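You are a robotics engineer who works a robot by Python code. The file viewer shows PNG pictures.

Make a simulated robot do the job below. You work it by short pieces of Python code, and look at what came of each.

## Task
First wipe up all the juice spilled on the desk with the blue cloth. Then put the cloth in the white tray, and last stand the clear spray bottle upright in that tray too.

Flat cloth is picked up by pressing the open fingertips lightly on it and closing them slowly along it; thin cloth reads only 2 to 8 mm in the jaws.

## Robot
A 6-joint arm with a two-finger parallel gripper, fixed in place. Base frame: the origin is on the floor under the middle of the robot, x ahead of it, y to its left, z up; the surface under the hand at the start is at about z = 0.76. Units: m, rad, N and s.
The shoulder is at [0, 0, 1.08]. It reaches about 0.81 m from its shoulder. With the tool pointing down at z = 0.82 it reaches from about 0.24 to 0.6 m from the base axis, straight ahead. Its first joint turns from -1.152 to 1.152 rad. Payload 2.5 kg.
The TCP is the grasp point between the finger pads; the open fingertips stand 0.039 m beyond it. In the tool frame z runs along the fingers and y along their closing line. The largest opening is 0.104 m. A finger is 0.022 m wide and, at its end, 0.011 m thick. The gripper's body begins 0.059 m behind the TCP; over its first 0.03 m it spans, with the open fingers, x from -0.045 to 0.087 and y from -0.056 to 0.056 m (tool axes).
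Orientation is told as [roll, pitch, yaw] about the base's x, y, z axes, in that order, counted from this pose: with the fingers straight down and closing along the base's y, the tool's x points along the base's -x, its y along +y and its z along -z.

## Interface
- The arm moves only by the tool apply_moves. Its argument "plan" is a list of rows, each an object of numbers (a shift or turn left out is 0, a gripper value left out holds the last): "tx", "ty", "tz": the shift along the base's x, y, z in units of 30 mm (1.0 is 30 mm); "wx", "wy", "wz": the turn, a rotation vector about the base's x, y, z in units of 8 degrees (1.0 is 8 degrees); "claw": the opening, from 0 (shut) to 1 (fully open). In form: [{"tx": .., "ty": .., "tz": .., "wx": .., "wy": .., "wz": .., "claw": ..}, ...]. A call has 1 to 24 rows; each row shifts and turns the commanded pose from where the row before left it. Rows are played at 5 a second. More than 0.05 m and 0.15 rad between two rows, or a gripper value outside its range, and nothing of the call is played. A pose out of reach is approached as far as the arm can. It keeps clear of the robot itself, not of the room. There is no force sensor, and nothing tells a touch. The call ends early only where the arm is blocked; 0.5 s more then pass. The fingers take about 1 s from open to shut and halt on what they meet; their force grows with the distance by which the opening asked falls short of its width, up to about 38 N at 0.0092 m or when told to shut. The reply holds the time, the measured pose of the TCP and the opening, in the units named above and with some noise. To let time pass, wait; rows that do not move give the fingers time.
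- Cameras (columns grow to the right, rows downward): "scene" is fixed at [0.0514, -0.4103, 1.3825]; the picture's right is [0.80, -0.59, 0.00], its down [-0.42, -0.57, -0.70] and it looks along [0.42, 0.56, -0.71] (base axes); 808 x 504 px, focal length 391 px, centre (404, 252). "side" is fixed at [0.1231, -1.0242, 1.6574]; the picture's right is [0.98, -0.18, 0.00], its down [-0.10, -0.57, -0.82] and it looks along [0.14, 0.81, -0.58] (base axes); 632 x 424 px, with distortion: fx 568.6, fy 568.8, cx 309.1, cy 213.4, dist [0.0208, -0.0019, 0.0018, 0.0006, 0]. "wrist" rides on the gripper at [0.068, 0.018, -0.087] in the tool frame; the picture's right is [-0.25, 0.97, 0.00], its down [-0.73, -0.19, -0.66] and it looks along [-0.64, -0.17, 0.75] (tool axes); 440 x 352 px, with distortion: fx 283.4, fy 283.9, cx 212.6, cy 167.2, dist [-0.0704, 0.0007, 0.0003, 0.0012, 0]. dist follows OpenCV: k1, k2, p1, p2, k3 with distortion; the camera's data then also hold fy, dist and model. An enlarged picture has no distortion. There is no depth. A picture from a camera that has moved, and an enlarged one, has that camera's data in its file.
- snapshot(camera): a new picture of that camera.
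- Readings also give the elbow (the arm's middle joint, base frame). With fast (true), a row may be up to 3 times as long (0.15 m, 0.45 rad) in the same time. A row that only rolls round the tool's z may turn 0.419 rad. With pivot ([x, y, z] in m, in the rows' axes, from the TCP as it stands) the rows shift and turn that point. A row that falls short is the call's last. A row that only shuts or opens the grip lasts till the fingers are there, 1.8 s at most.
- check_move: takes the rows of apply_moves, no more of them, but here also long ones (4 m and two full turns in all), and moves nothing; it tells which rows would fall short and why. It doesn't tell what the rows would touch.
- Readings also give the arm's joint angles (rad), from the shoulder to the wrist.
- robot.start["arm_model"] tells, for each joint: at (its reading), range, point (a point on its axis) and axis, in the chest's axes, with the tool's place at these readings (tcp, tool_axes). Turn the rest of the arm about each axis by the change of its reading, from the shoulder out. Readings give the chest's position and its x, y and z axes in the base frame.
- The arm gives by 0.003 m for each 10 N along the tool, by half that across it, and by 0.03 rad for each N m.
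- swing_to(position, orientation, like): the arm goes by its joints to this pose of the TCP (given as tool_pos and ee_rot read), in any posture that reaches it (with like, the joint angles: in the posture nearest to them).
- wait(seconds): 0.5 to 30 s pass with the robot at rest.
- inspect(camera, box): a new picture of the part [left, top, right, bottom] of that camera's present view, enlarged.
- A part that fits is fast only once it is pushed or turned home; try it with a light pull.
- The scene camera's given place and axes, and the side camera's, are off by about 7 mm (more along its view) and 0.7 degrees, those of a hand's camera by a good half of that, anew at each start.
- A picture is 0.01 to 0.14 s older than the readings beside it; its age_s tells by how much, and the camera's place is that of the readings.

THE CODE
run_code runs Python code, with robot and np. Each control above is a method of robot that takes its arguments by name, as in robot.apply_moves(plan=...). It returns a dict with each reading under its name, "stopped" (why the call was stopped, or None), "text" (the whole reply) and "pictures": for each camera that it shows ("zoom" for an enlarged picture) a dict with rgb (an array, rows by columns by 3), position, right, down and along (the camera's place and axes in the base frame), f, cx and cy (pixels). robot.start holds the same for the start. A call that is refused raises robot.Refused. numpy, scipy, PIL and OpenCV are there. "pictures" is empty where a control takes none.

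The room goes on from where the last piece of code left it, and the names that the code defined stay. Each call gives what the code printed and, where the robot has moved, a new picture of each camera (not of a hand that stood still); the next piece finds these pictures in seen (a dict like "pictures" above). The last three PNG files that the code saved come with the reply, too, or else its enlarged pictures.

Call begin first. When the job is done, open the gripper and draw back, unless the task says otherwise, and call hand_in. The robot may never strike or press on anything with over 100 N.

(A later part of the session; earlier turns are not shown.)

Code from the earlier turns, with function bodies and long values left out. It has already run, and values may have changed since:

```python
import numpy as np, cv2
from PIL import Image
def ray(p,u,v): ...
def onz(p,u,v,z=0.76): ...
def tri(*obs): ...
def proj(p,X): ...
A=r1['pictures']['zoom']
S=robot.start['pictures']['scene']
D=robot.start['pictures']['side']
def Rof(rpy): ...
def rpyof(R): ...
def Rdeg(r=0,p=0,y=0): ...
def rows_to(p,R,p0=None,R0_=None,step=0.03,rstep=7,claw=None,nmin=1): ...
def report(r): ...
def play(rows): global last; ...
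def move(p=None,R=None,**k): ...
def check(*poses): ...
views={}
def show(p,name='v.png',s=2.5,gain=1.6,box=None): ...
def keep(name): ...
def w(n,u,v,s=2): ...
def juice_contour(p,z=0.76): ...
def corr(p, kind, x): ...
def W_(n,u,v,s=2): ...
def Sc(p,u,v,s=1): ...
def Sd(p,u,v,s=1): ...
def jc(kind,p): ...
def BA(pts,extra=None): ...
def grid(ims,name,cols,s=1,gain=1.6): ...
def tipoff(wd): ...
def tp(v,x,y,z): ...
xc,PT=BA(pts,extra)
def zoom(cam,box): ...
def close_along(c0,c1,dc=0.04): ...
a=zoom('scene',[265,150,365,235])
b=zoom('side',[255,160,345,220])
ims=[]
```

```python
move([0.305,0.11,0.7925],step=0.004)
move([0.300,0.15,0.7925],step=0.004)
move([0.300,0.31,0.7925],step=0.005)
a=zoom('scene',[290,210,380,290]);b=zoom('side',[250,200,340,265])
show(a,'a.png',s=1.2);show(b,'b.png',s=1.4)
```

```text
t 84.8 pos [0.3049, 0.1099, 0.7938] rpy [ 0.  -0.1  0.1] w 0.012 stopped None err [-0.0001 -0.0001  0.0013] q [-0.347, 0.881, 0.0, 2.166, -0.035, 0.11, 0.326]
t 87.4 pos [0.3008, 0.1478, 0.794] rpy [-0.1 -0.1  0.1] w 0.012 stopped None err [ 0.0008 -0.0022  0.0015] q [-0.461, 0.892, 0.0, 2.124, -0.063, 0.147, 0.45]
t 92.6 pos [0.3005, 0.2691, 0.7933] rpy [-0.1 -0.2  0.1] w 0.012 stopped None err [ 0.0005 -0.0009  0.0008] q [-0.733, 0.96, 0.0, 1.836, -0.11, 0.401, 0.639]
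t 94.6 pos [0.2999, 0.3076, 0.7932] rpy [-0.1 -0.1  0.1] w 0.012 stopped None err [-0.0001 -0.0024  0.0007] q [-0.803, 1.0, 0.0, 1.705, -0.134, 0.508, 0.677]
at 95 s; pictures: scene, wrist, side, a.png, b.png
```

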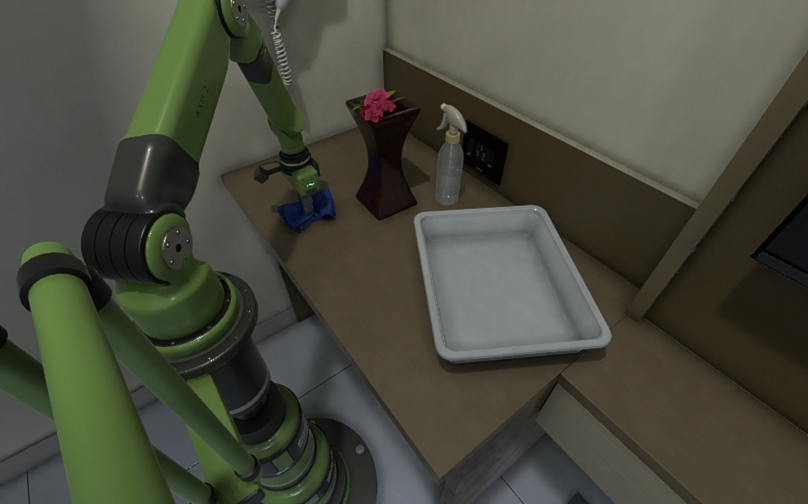

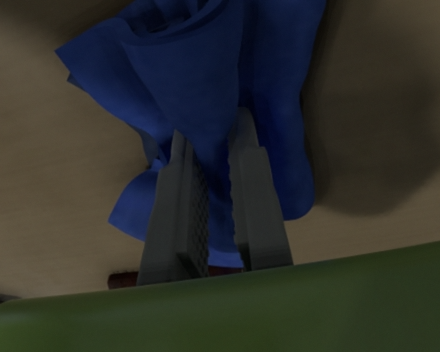

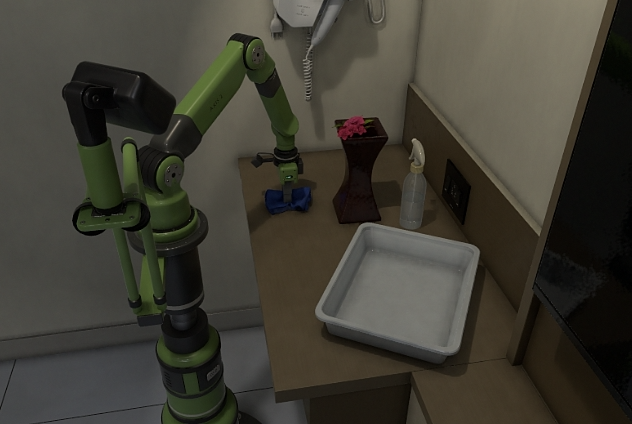

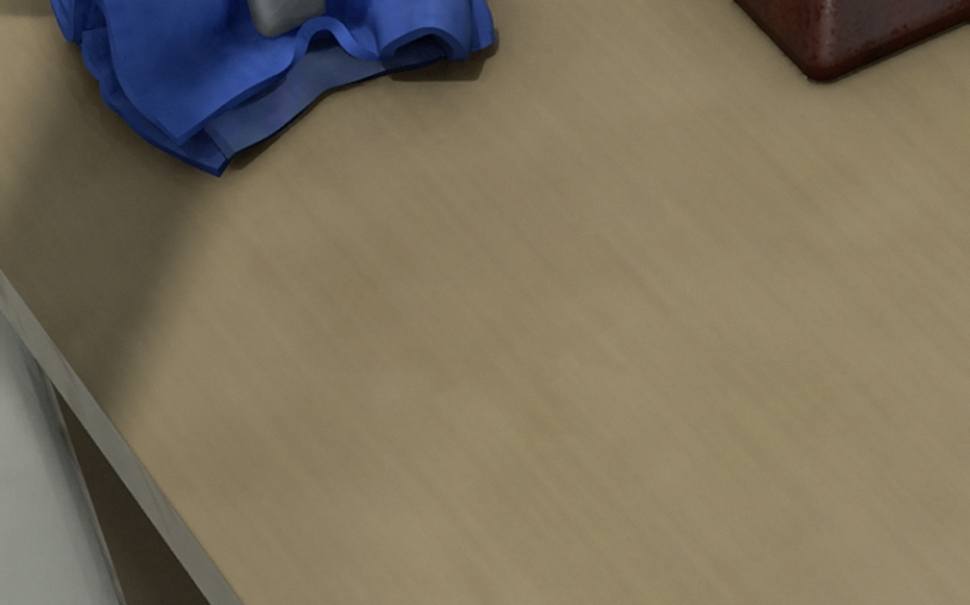

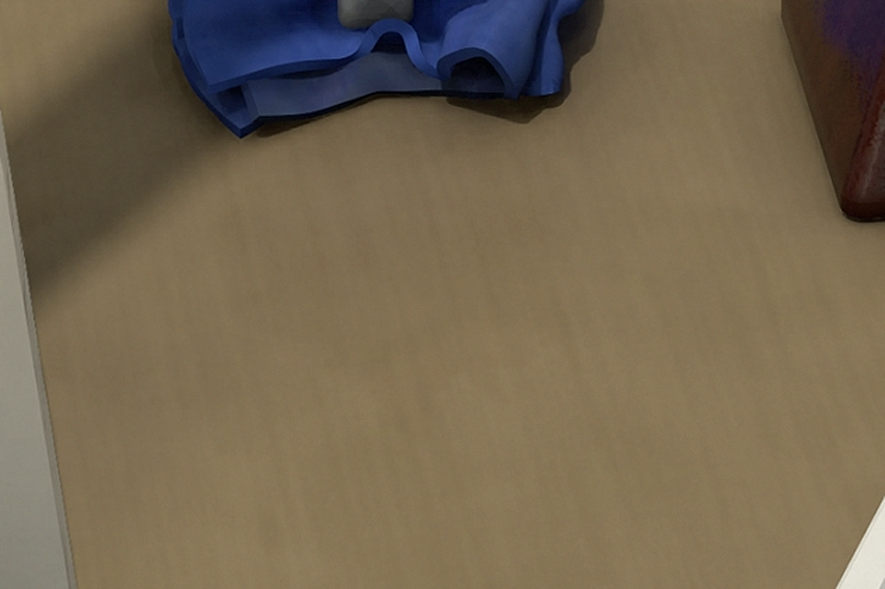

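```python
def ratio_img(p,name=None,lo=-0.04,hi=0.08):
    im=cv2.GaussianBlur(p['rgb'].astype(float),(0,0),2)+1
    q=np.log(im[...,0]/im[...,1])*1.0
    m=np.median(q);o=np.clip((q-m-lo)/(hi-lo),0,1)
    o=cv2.applyColorMap((o*255).astype(np.uint8),cv2.COLORMAP_VIRIDIS)[...,::-1].copy()
    kind='scene' if abs(p['position'][1]+0.41)<0.01 else 'side'
    pc=corr(p,kind,xc)
    for P in JP[::6]:
        u,v=proj(pc,P);cv2.circle(o,(int(u),int(v)),1,(255,0,0),-1)
    if name: Image.fromarray(o).save(name)
    return o
JP,jc0,_=juice_contour(corr(A,'scene',xc),0.761);print(JP.min(0),JP.max(0))
ratio_img(a,'ra.png');ratio_img(b,'rb.png')
print('edge',onz(corr(a,'scene',xc),0/1.2,268/1.2),onz(corr(a,'scene',xc),243/1.2,604/1.2))
```

```text
[0.2462 0.1304 0.761 ] [0.3236 0.2306 0.761 ]
edge [0.1833 0.2606 0.76  ] [0.1832 0.102  0.76  ]
at 95 s; pictures: ra.png, rb.png
```

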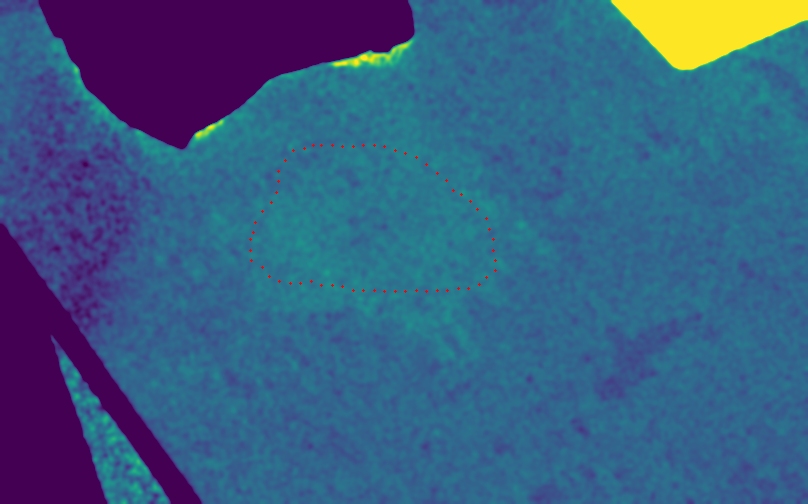

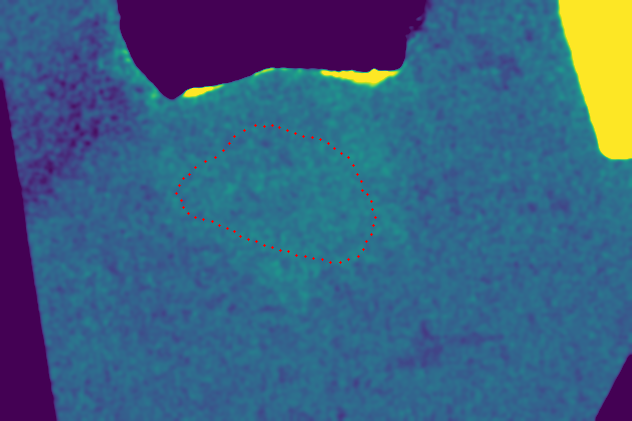

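```python
zw=0.792
move([0.272,0.30,zw],step=0.005)
move([0.272,0.165,zw],step=0.005)
move([0.29,0.125,zw],step=0.005)
move([0.308,0.085,zw],step=0.005)
move([0.316,0.10,zw],step=0.005)
move([0.316,0.30,zw],step=0.005)
move([0.30,0.335,zw],step=0.005)
a=zoom('scene',[290,210,380,290]);b=zoom('side',[250,200,340,265])
show(a,'a.png',s=1.2);ratio_img(a,'ra.png');ratio_img(b,'rb.png')
```

```text
t 96.2 pos [0.2721, 0.3, 0.7938] rpy [ 0.2 -0.3  0.3] w 0.012 stopped None err [0.0001 0.     0.0018] q [-0.836, 0.963, 0.0, 1.829, -0.108, 0.401, 0.738]
t 101.4 pos [0.2731, 0.1801, 0.7924] rpy [ 0.2 -0.2  0.3] w 0.012 stopped None err [0.0011 0.0001 0.0004] q [-0.586, 0.887, 0.0, 2.159, -0.028, 0.108, 0.557]
t 102.4 pos [0.2724, 0.1658, 0.792] rpy [ 0.1 -0.3  0.2] w 0.012 stopped None err [0.0004 0.0008 0.    ] q [-0.548, 0.881, 0.0, 2.192, -0.033, 0.075, 0.539]
t 104.6 pos [0.2883, 0.1258, 0.7926] rpy [-0.1  0.1  0.1] w 0.012 stopped None err [-0.0017  0.0008  0.0006] q [-0.412, 0.878, 0.0, 2.203, -0.03, 0.072, 0.403]
t 106.8 pos [0.3081, 0.0855, 0.7925] rpy [0.1 0.1 0.1] w 0.012 stopped None err [0.0001 0.0005 0.0005] q [-0.272, 0.883, 0.0, 2.187, -0.028, 0.084, 0.257]
t 108.0 pos [0.3149, 0.0983, 0.7932] rpy [-0.2  0.1  0.1] w 0.012 stopped None err [-0.0011 -0.0017  0.0012] q [-0.305, 0.888, 0.0, 2.142, -0.058, 0.131, 0.297]
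t 113.2 pos [0.3146, 0.219, 0.7923] rpy [-0.2  0.1  0.1] w 0.012 stopped None err [-0.0014 -0.001   0.0003] q [-0.609, 0.939, 0.0, 1.916, -0.098, 0.333, 0.536]
t 116.8 pos [0.3153, 0.3003, 0.7925] rpy [-0.2  0.1  0.1] w 0.012 stopped None err [-0.0007  0.0003  0.0005] q [-0.761, 1.009, 0.0, 1.682, -0.14, 0.525, 0.632]
t 118.7 pos [0.3001, 0.3339, 0.7929] rpy [-0.2 -0.1  0.1] w 0.012 stopped None err [ 0.0001 -0.0011  0.0009] q [-0.841, 1.031, 0.0, 1.614, -0.155, 0.578, 0.698]
at 119 s; pictures: scene, wrist, side, a.png, ra.png, rb.png
```

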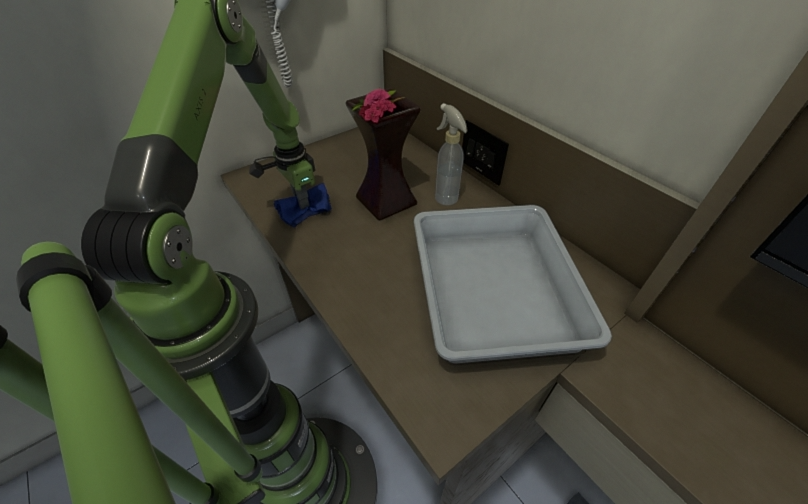

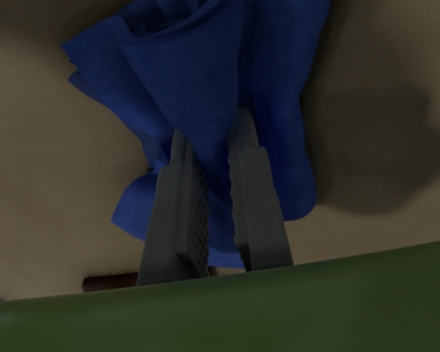

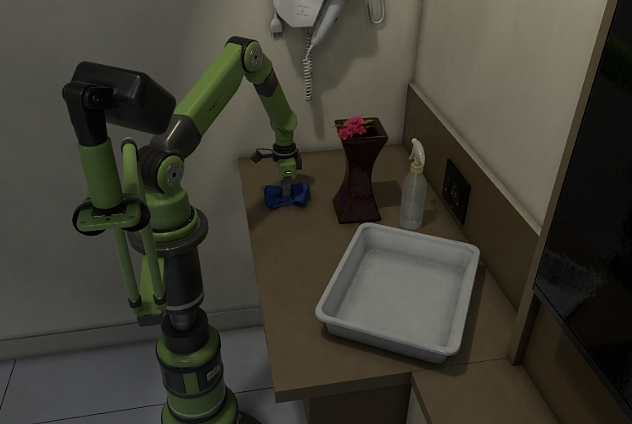

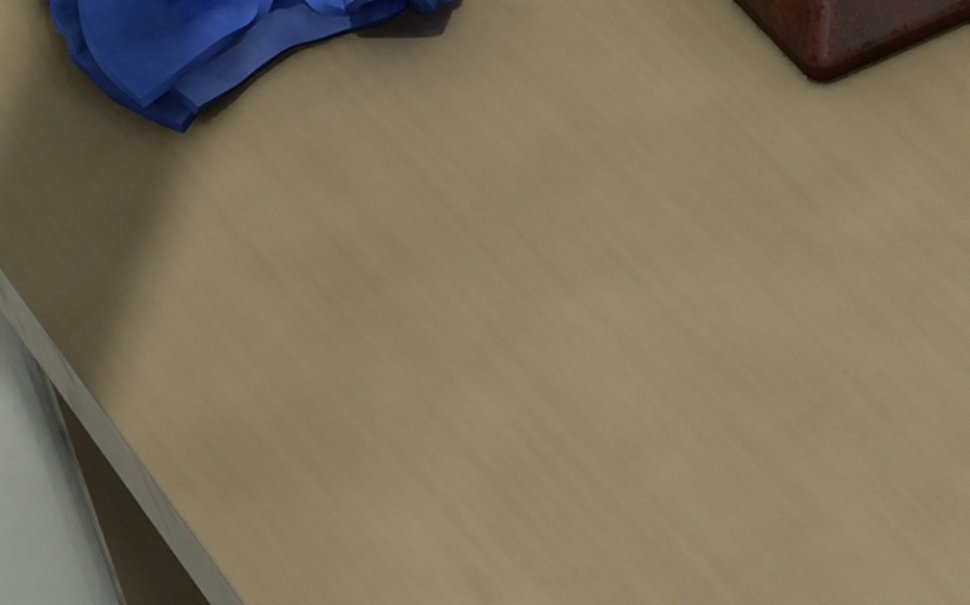

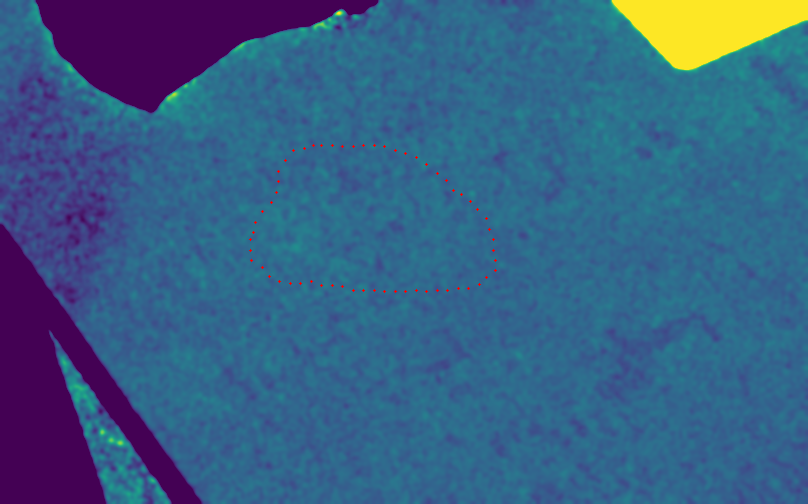

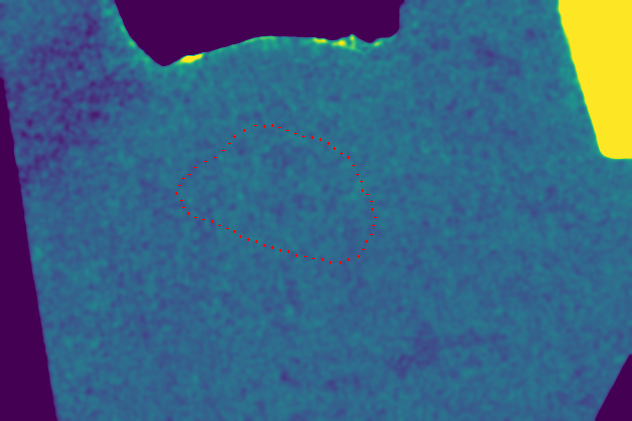

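```python
zw=0.7915
move([0.28,0.32,zw],step=0.005)
move([0.28,0.15,zw],step=0.005)
move([0.308,0.09,zw],step=0.005)
move([0.315,0.085,0.83],step=0.006)
move([0.34,0.04,0.93],step=0.015)
a=zoom('scene',[220,150,420,300]);b=zoom('side',[235,150,400,280])
show(a,'a.png',s=1.2);show(b,'b.png',s=1.4);ratio_img(a,'ra.png')
```

```text
t 120.3 pos [0.2812, 0.3217, 0.7931] rpy [ 0.1 -0.3  0.2] w 0.012 stopped None err [0.0012 0.0017 0.0016] q [-0.855, 0.993, 0.0, 1.731, -0.127, 0.478, 0.737]
t 125.6 pos [0.2796, 0.2012, 0.7932] rpy [ 0.1 -0.2  0.1] w 0.012 stopped None err [-0.0004  0.0012  0.0017] q [-0.625, 0.899, 0.0, 2.087, -0.047, 0.175, 0.583]
t 127.9 pos [0.2804, 0.1503, 0.7922] rpy [ 0.  -0.1  0.1] w 0.012 stopped None err [0.0004 0.0003 0.0007] q [-0.496, 0.883, 0.0, 2.192, -0.026, 0.075, 0.482]
t 131.0 pos [0.3091, 0.0912, 0.7923] rpy [ 0.  -0.1  0.1] w 0.012 stopped None err [0.0011 0.0012 0.0008] q [-0.286, 0.885, 0.0, 2.176, -0.028, 0.093, 0.265]
t 132.8 pos [0.3161, 0.0858, 0.8289] rpy [ 0.   0.1 -0.1] w 0.012 stopped None err [ 0.0011  0.0008 -0.0011] q [-0.267, 0.77, 0.0, 2.183, -0.059, 0.216, 0.218]
t 134.9 pos [0.3388, 0.0403, 0.9279] rpy [ 0.   0.1 -0.1] w 0.012 stopped None err [-0.0012  0.0003 -0.0021] q [-0.117, 0.499, 0.0, 2.115, -0.159, 0.611, -0.035]
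at 135 s; pictures: scene, wrist, side, a.png, b.png, ra.png
```

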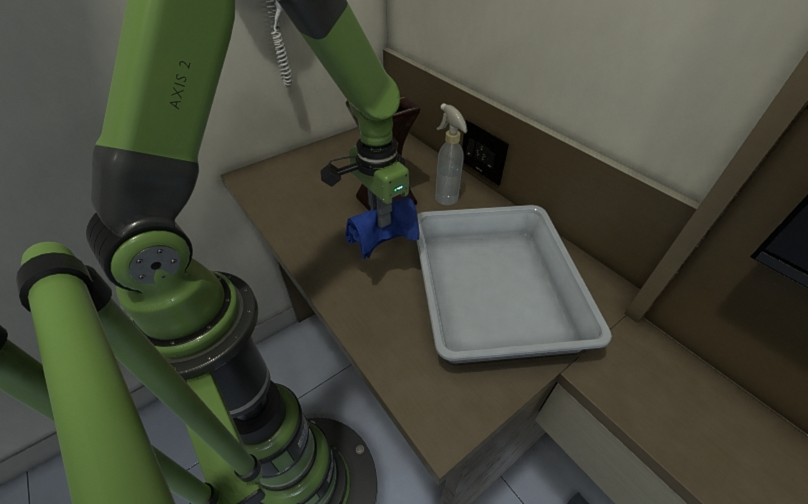

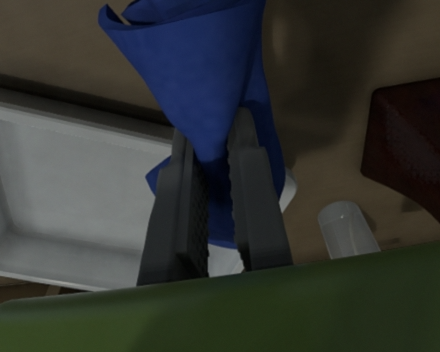

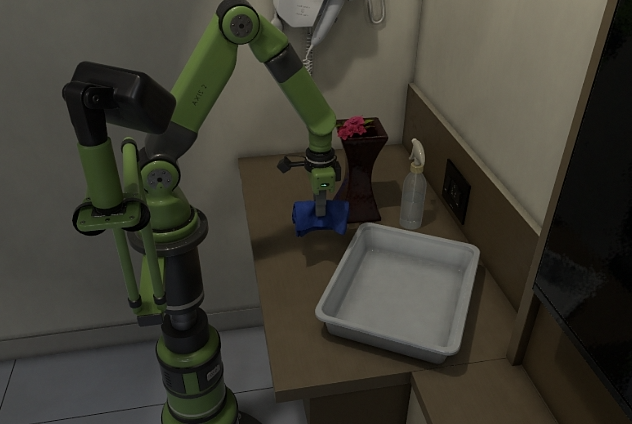

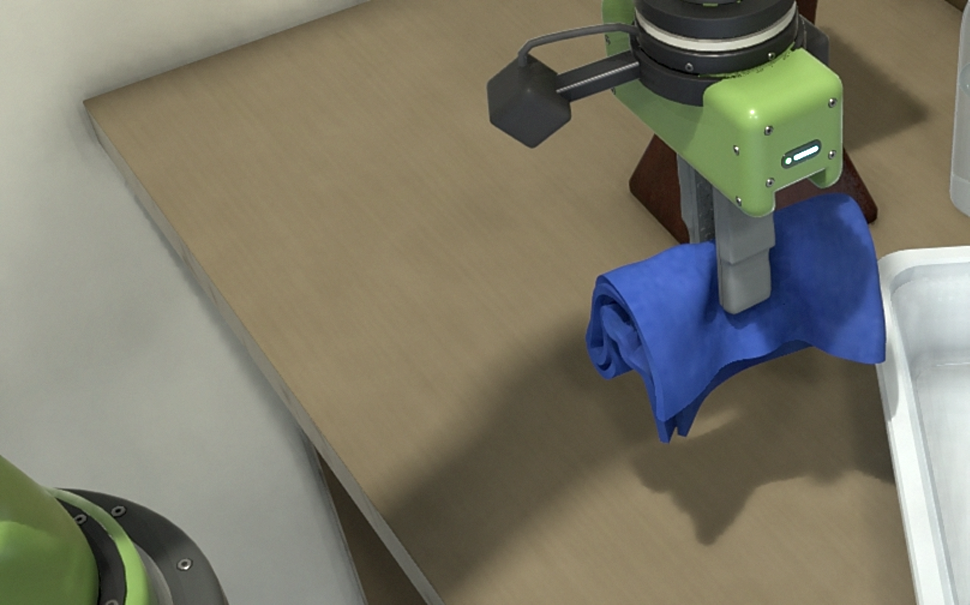

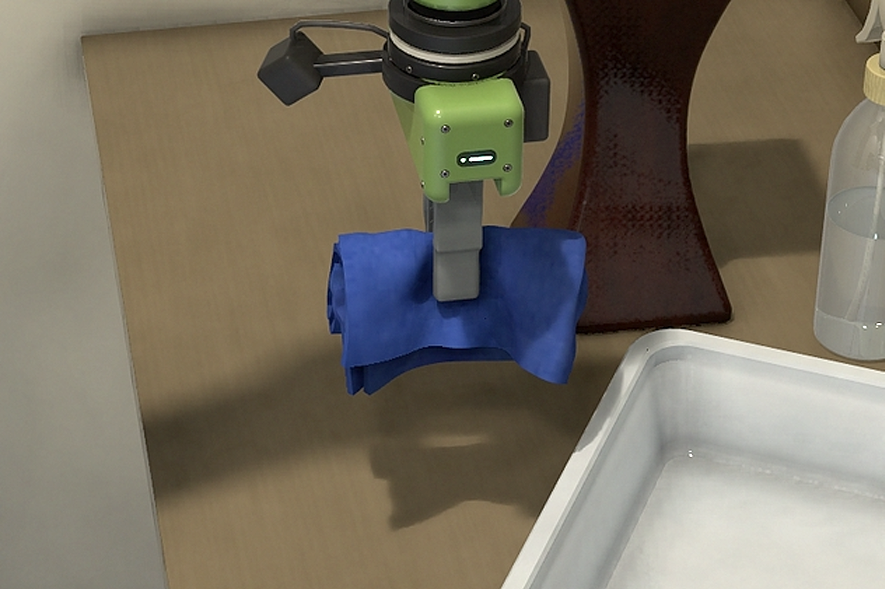

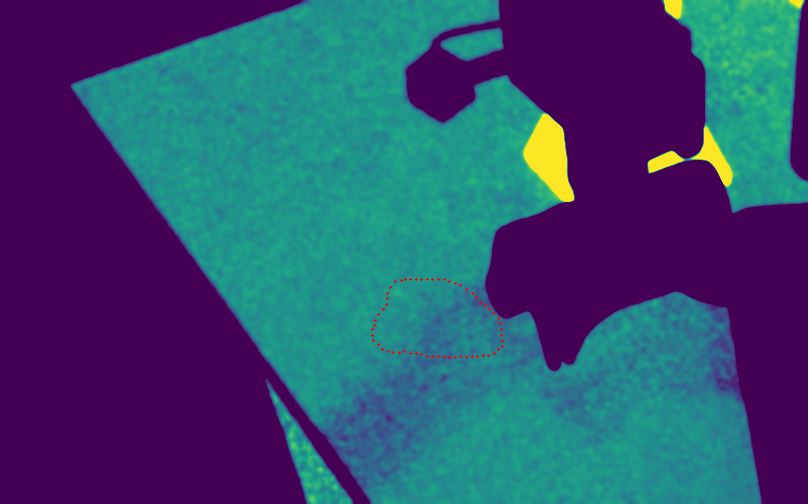

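```python
Sx=corr(S,'scene',xc);Dx=corr(D,'side',xc)
for nm,(s_,d_) in dict(c1=((417,213),(361,224)),c2=((541,207),(479,247)),c3=((610,342),(456,354)),c4=((441,358),(316,314))).items():
    print(nm,tri((Sx,*s_),(Dx,*d_)))
ta=zoom('scene',[400,190,630,375]);tb=zoom('side',[305,210,495,370])
show(ta,'a.png',s=1.3,gain=1.2);show(tb,'b.png',s=1.6,gain=1.3)
```

```text
c1 (array([0.4528, 0.0766, 0.8372]), [0.0046, 0.0046])
c2 (array([ 0.6994, -0.057 ,  0.8272]), [0.001, 0.001])
c3 (array([ 0.5245, -0.3462,  0.8194]), [0.0011, 0.0011])
c4 (array([ 0.282 , -0.2052,  0.8283]), [0.0026, 0.0026])
at 135 s; pictures: a.png, b.png
```

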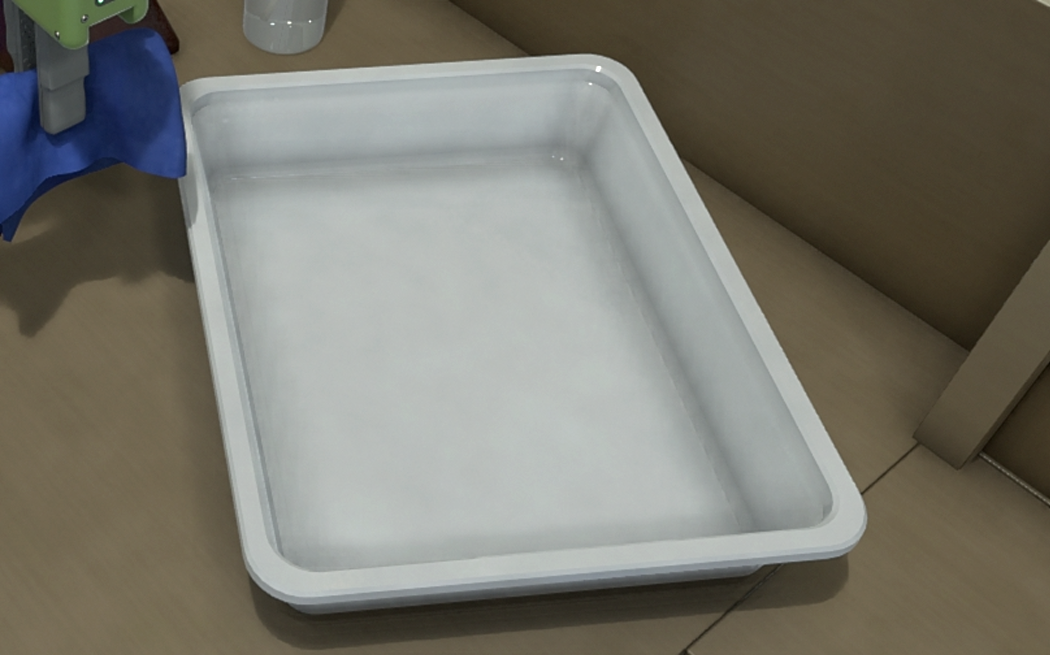

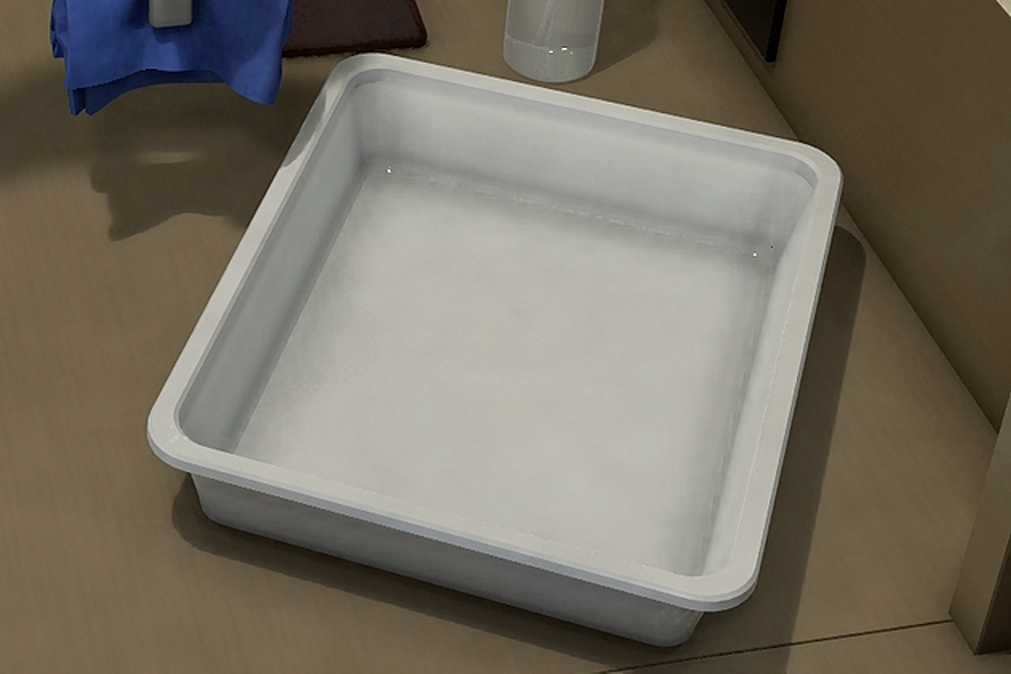

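```python
TC=np.array([0.490,-0.133]);TL=np.array([np.cos(np.radians(58.7)),np.sin(np.radians(58.7))])
pc_=TC-0.068*TL;print(pc_)
move([0.37,-0.03,0.95],Rdeg(0,0,-10),step=0.02)
move([pc_[0],pc_[1],0.94],Rdeg(0,0,-31),step=0.02)
a=zoom('scene',[220,150,420,300]);ratio_img(a,'ra.png');show(a,'a.png',s=1.2)
move([pc_[0],pc_[1],0.84],step=0.015)
move([pc_[0],pc_[1],0.808],step=0.006)
show(zoom('scene',[400,190,630,375]),'b.png',s=1.2,gain=1.2)
```

```text
[ 0.4547 -0.1911]
t 136.5 pos [0.3691, -0.0295, 0.9463] rpy [-0.3 -0.2 -9.4] w 0.012 stopped None err [-0.0009  0.0005 -0.0037] q [0.075, 0.51, 0.0, 1.986, -0.202, 0.747, -0.098]
t 139.0 pos [0.4545, -0.1916, 0.9391] rpy [  0.    0.1 -31.2] w 0.012 stopped None err [-0.0002 -0.0005 -0.0009] q [0.4, 0.817, 0.0, 1.388, -0.297, 1.096, -0.152]
t 141.2 pos [0.4551, -0.1906, 0.8386] rpy [  0.    0.1 -31.1] w 0.012 stopped None err [ 0.0004  0.0005 -0.0014] q [0.396, 1.011, 0.0, 1.407, -0.22, 0.841, -0.073]
t 143.1 pos [0.4545, -0.1908, 0.8067] rpy [  0.    0.1 -31.2] w 0.0116 stopped None err [-0.0002  0.0003 -0.0013] q [0.398, 1.08, 0.0, 1.393, -0.201, 0.775, -0.056]
at 143 s; pictures: scene, wrist, side, ra.png, a.png, b.png
```

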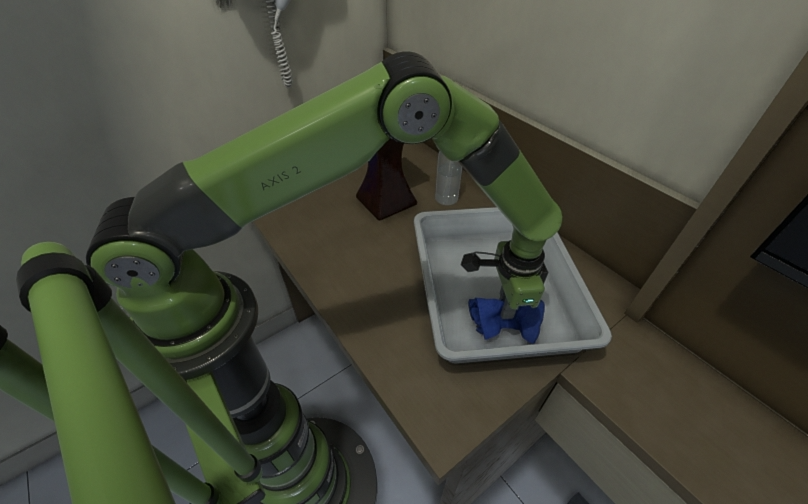

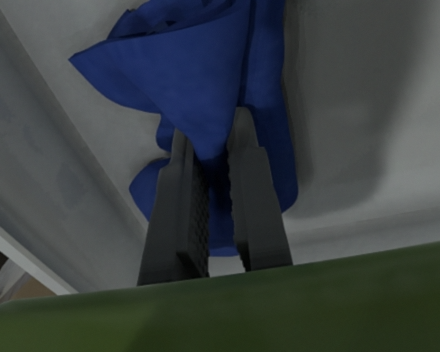

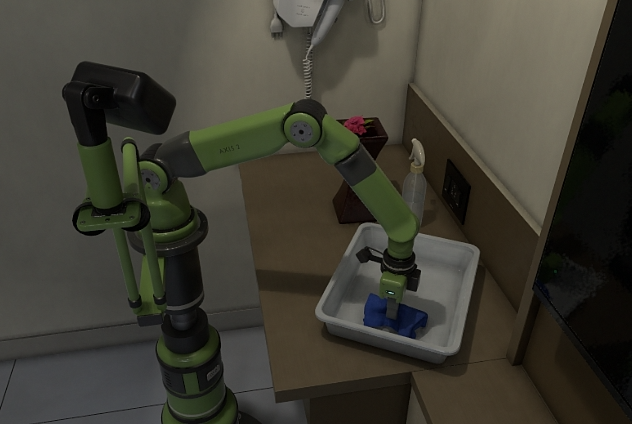

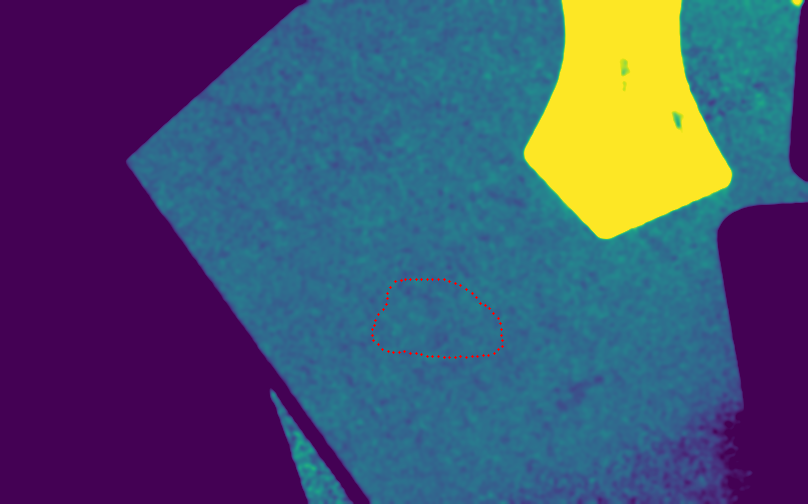

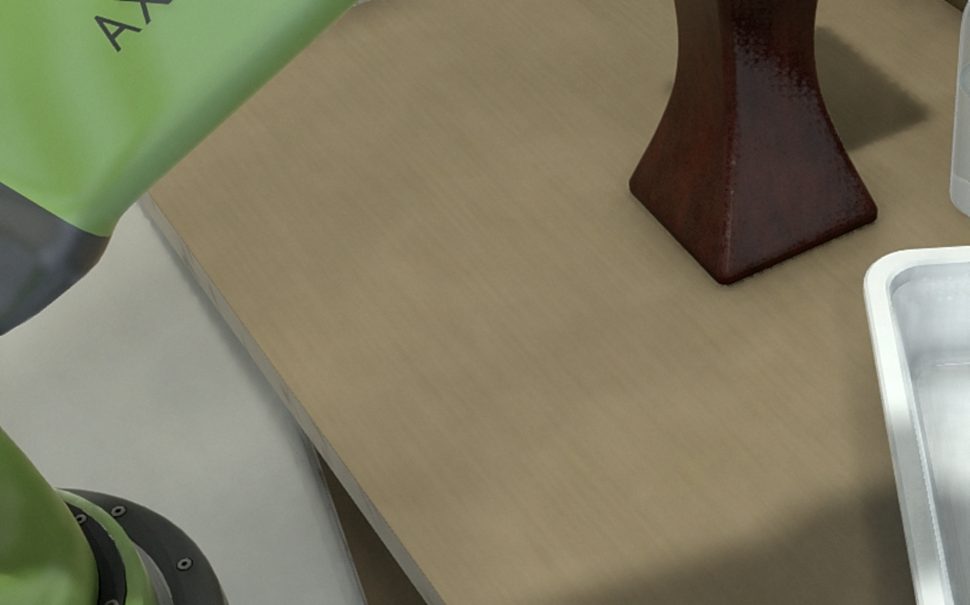

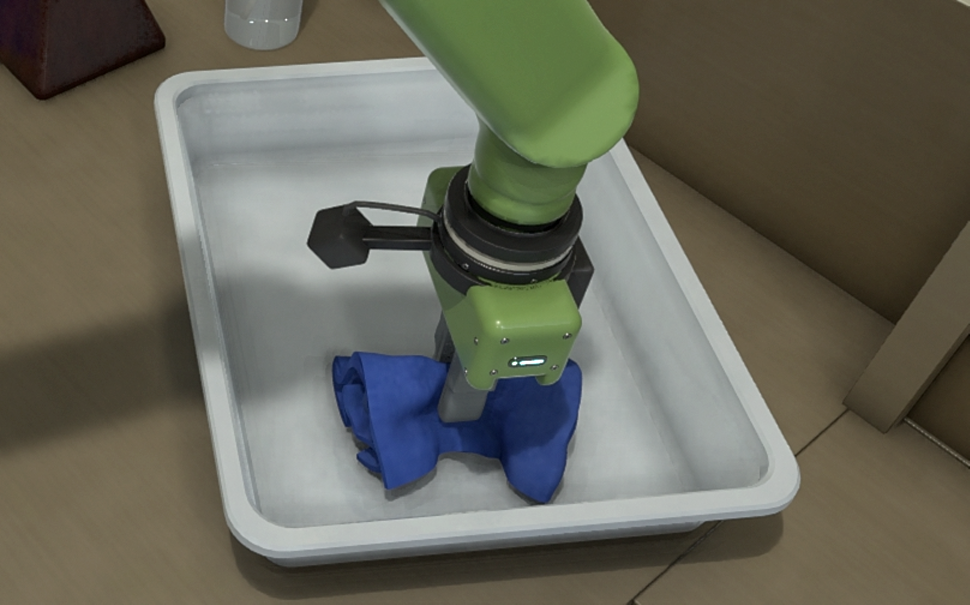

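```python
play([dict(tz=0.002/0.03,claw=c) for c in [0.17,0.25,0.33,0.42,0.5,0.58]])
move([pc_[0],pc_[1],0.87],step=0.01)
show(zoom('scene',[400,190,630,375]),'b.png',s=1.2,gain=1.2)
move([pc_[0],pc_[1],0.97],step=0.02,claw=0.9)
```

```text
t 144.7 pos [0.4544, -0.1914, 0.8189] rpy [ -0.1   0.1 -30.9] w 0.0601 stopped None err [-0.0003 -0.0003 -0.0011] q [0.4, 1.054, 0.0, 1.4, -0.208, 0.801, -0.068]
t 146.1 pos [0.4541, -0.1912, 0.8693] rpy [ -0.1   0.1 -30.9] w 0.0601 stopped None err [-0.0006 -0.0001 -0.0007] q [0.398, 0.948, 0.0, 1.414, -0.239, 0.911, -0.099]
t 147.6 pos [0.4545, -0.1909, 0.9692] rpy [ -0.1   0.  -30.9] w 0.0934 stopped None err [-0.0002  0.0002 -0.0008] q [0.4, 0.77, 0.0, 1.36, -0.325, 1.189, -0.185]
at 148 s; pictures: scene, wrist, side, b.png
```

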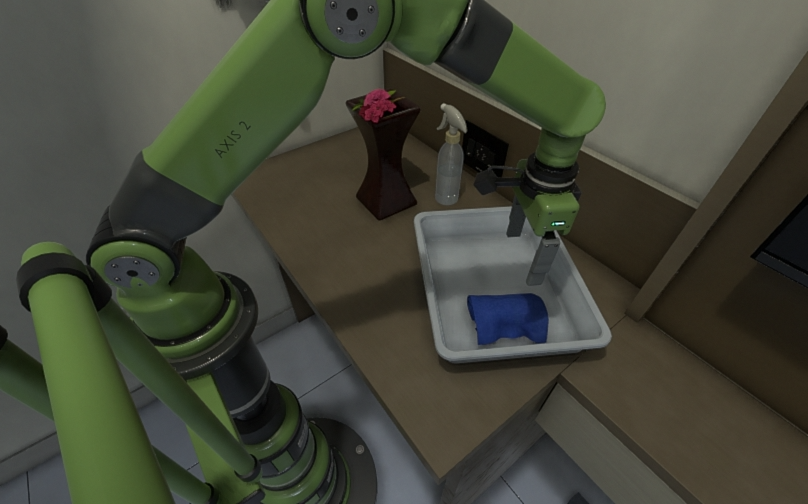

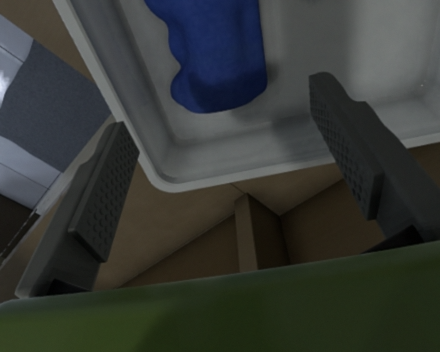

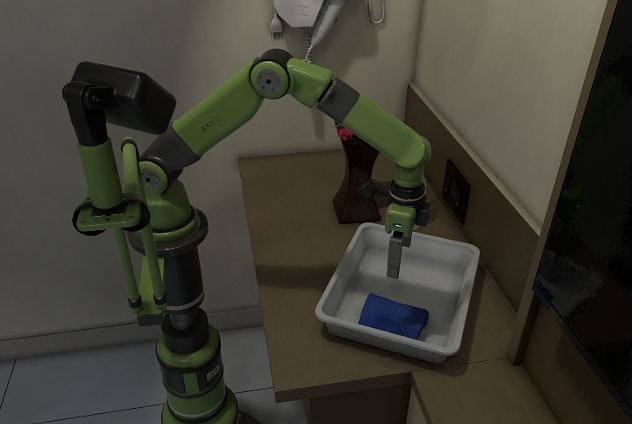

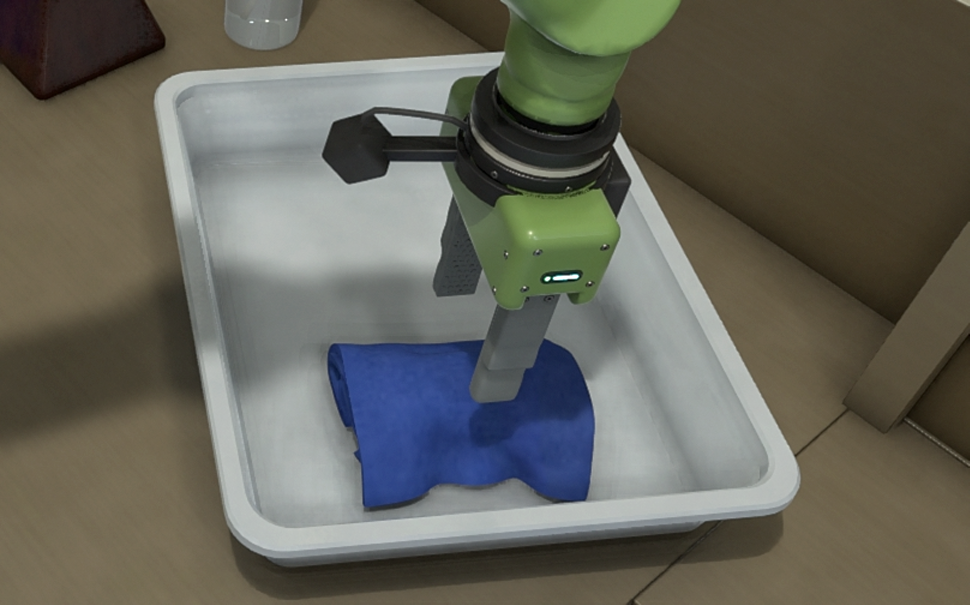

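```python
ba=zoom('scene',[420,95,480,212]);bb=zoom('side',[385,132,445,235])
bac=corr(ba,'scene',xc);bbc=corr(bb,'side',xc)
def overlay(p,c,prof,s=2,gain=1.7,box=None):
    im=cv2.resize(p['rgb'],None,fx=s,fy=s,interpolation=cv2.INTER_CUBIC);im=(255*np.clip(im/255.*gain,0,1)).astype(np.uint8)
    for z,r_ in prof:
        for t in np.linspace(0,2*np.pi,40,endpoint=False):
            u,v=(proj(p,[c[0]+r_*np.cos(t),c[1]+r_*np.sin(t),z])+0.5)*s-0.5;cv2.circle(im,(int(round(u)),int(round(v))),1,(255,0,0),-1)
    return im
BC=np.array([0.607,0.1464]);prof=[(0.762,0.029),(0.84,0.029),(0.88,0.029),(0.927,0.0155),(0.945,0.0155)]
i1=overlay(bac,BC,prof)[:,500:1100];i2=overlay(bbc,BC,prof,s=2*504/421)[:1008,450:1050]
Image.fromarray(np.hstack([i1[:i2.shape[0]],i2])).save('a.png')
Rg=Rdeg(0,-52,45);dz=Rg[:,2]
G=np.array([BC[0],BC[1],0.878])-0.008*dz
check(([0.47,-0.08,0.99],Rdeg(0,-25,10)),(G-0.13*dz,Rg),(G,Rg),(G+[0,0,0.11],Rg),([0.52,-0.08,0.99],Rg),([0.52,-0.08,0.885],Rg))
```

```text
every row is in reach
at 148 s; pictures: scene, wrist, side, a.png
```

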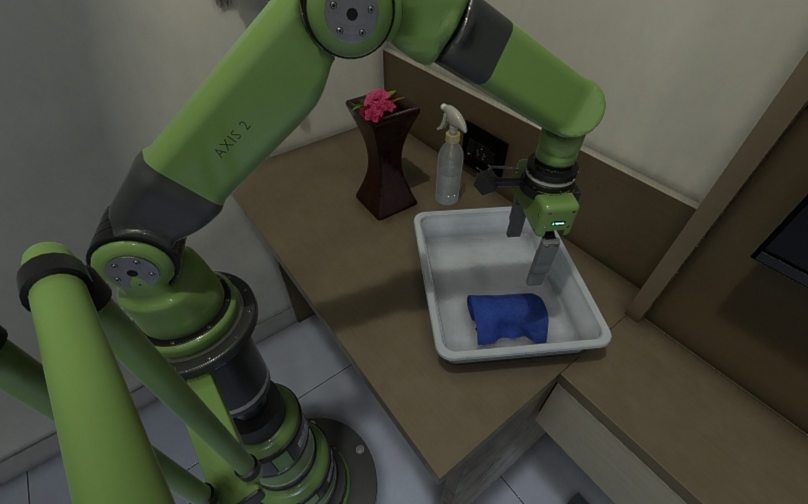

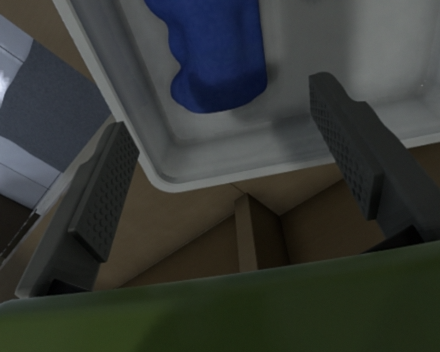

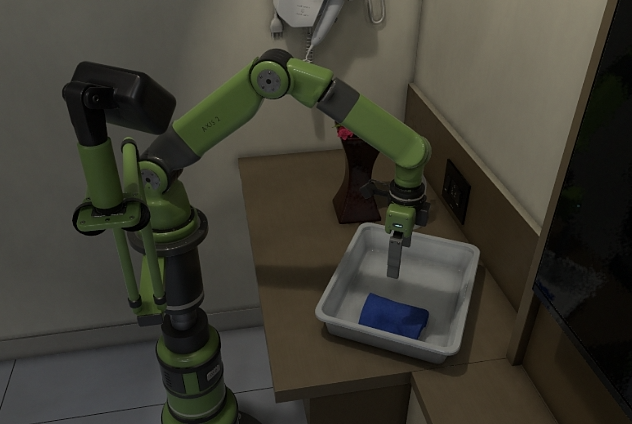

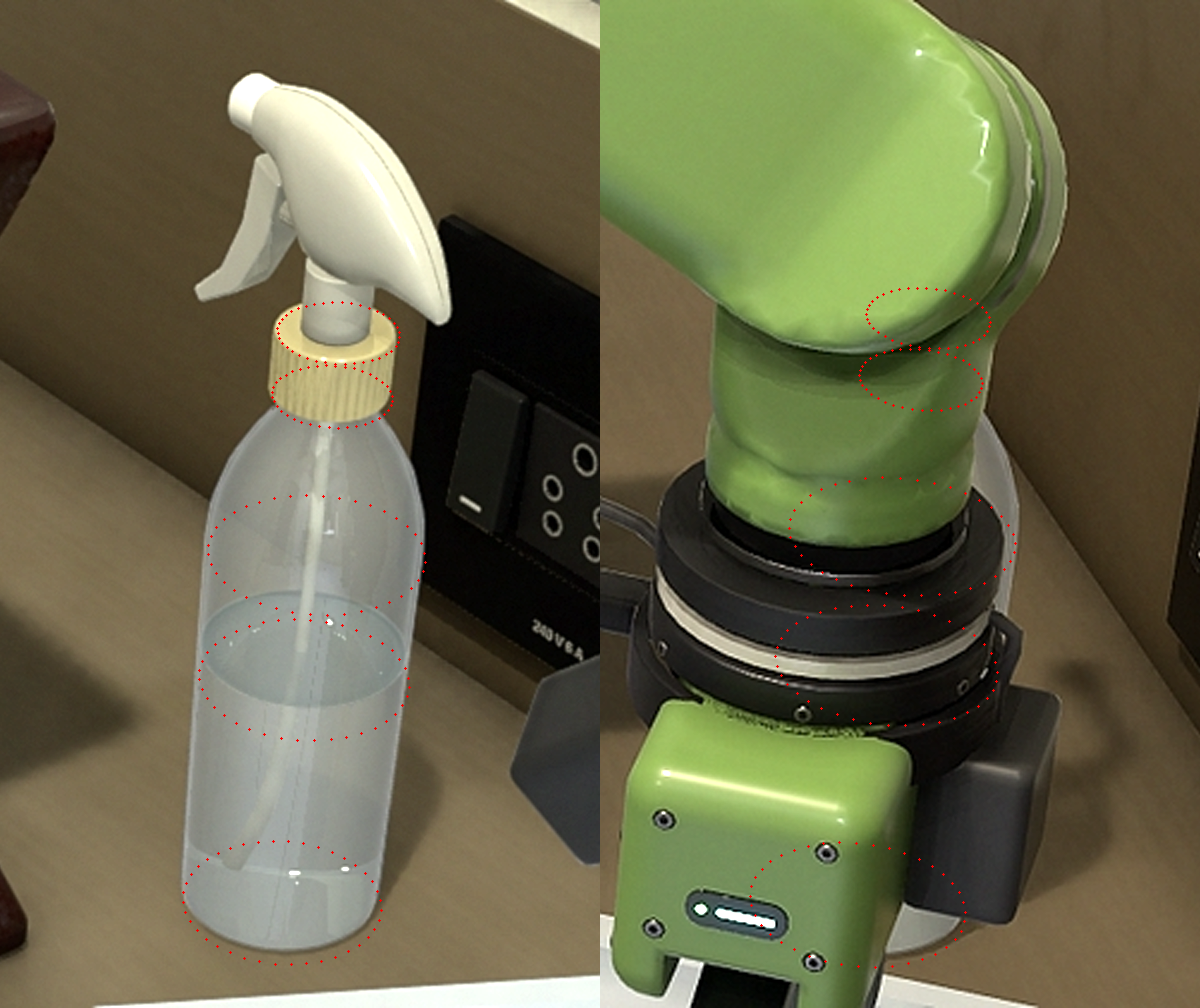

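```python
BC=np.array([0.606,0.1475])
Rg=Rdeg(0,-55,43);dz=Rg[:,2]
G=np.array([BC[0],BC[1],0.874])-0.010*dz
print(G,G-0.14*dz)
move([0.47,-0.08,0.99],Rdeg(0,-28,10),step=0.02,rstep=5,claw=1.0)
move(G-0.14*dz,Rg,step=0.02,rstep=5)
keep('p1');show(views['p1']['wrist'],'a.png',s=2)
show(zoom('side',[330,100,480,270]),'b.png',s=1.6,gain=1.4)
```

```text
[0.6    0.1419 0.8797] [0.5161 0.0637 0.96  ]
t 150.1 pos [0.4698, -0.0808, 0.9896] rpy [ -0.4 -27.8  10.4] w 0.104 stopped None err [-0.0002 -0.0008 -0.0004] q [0.253, 0.506, 0.0, 1.897, 0.499, 0.398, -1.059]
t 152.2 pos [0.5141, 0.0642, 0.9612] rpy [ -0.1 -54.8  42.8] w 0.104 stopped None err [-0.002   0.0005  0.0012] q [0.133, 0.737, 0.0, 1.915, 1.644, 0.834, -2.775]
at 152 s; pictures: scene, wrist, side, a.png, b.png
```

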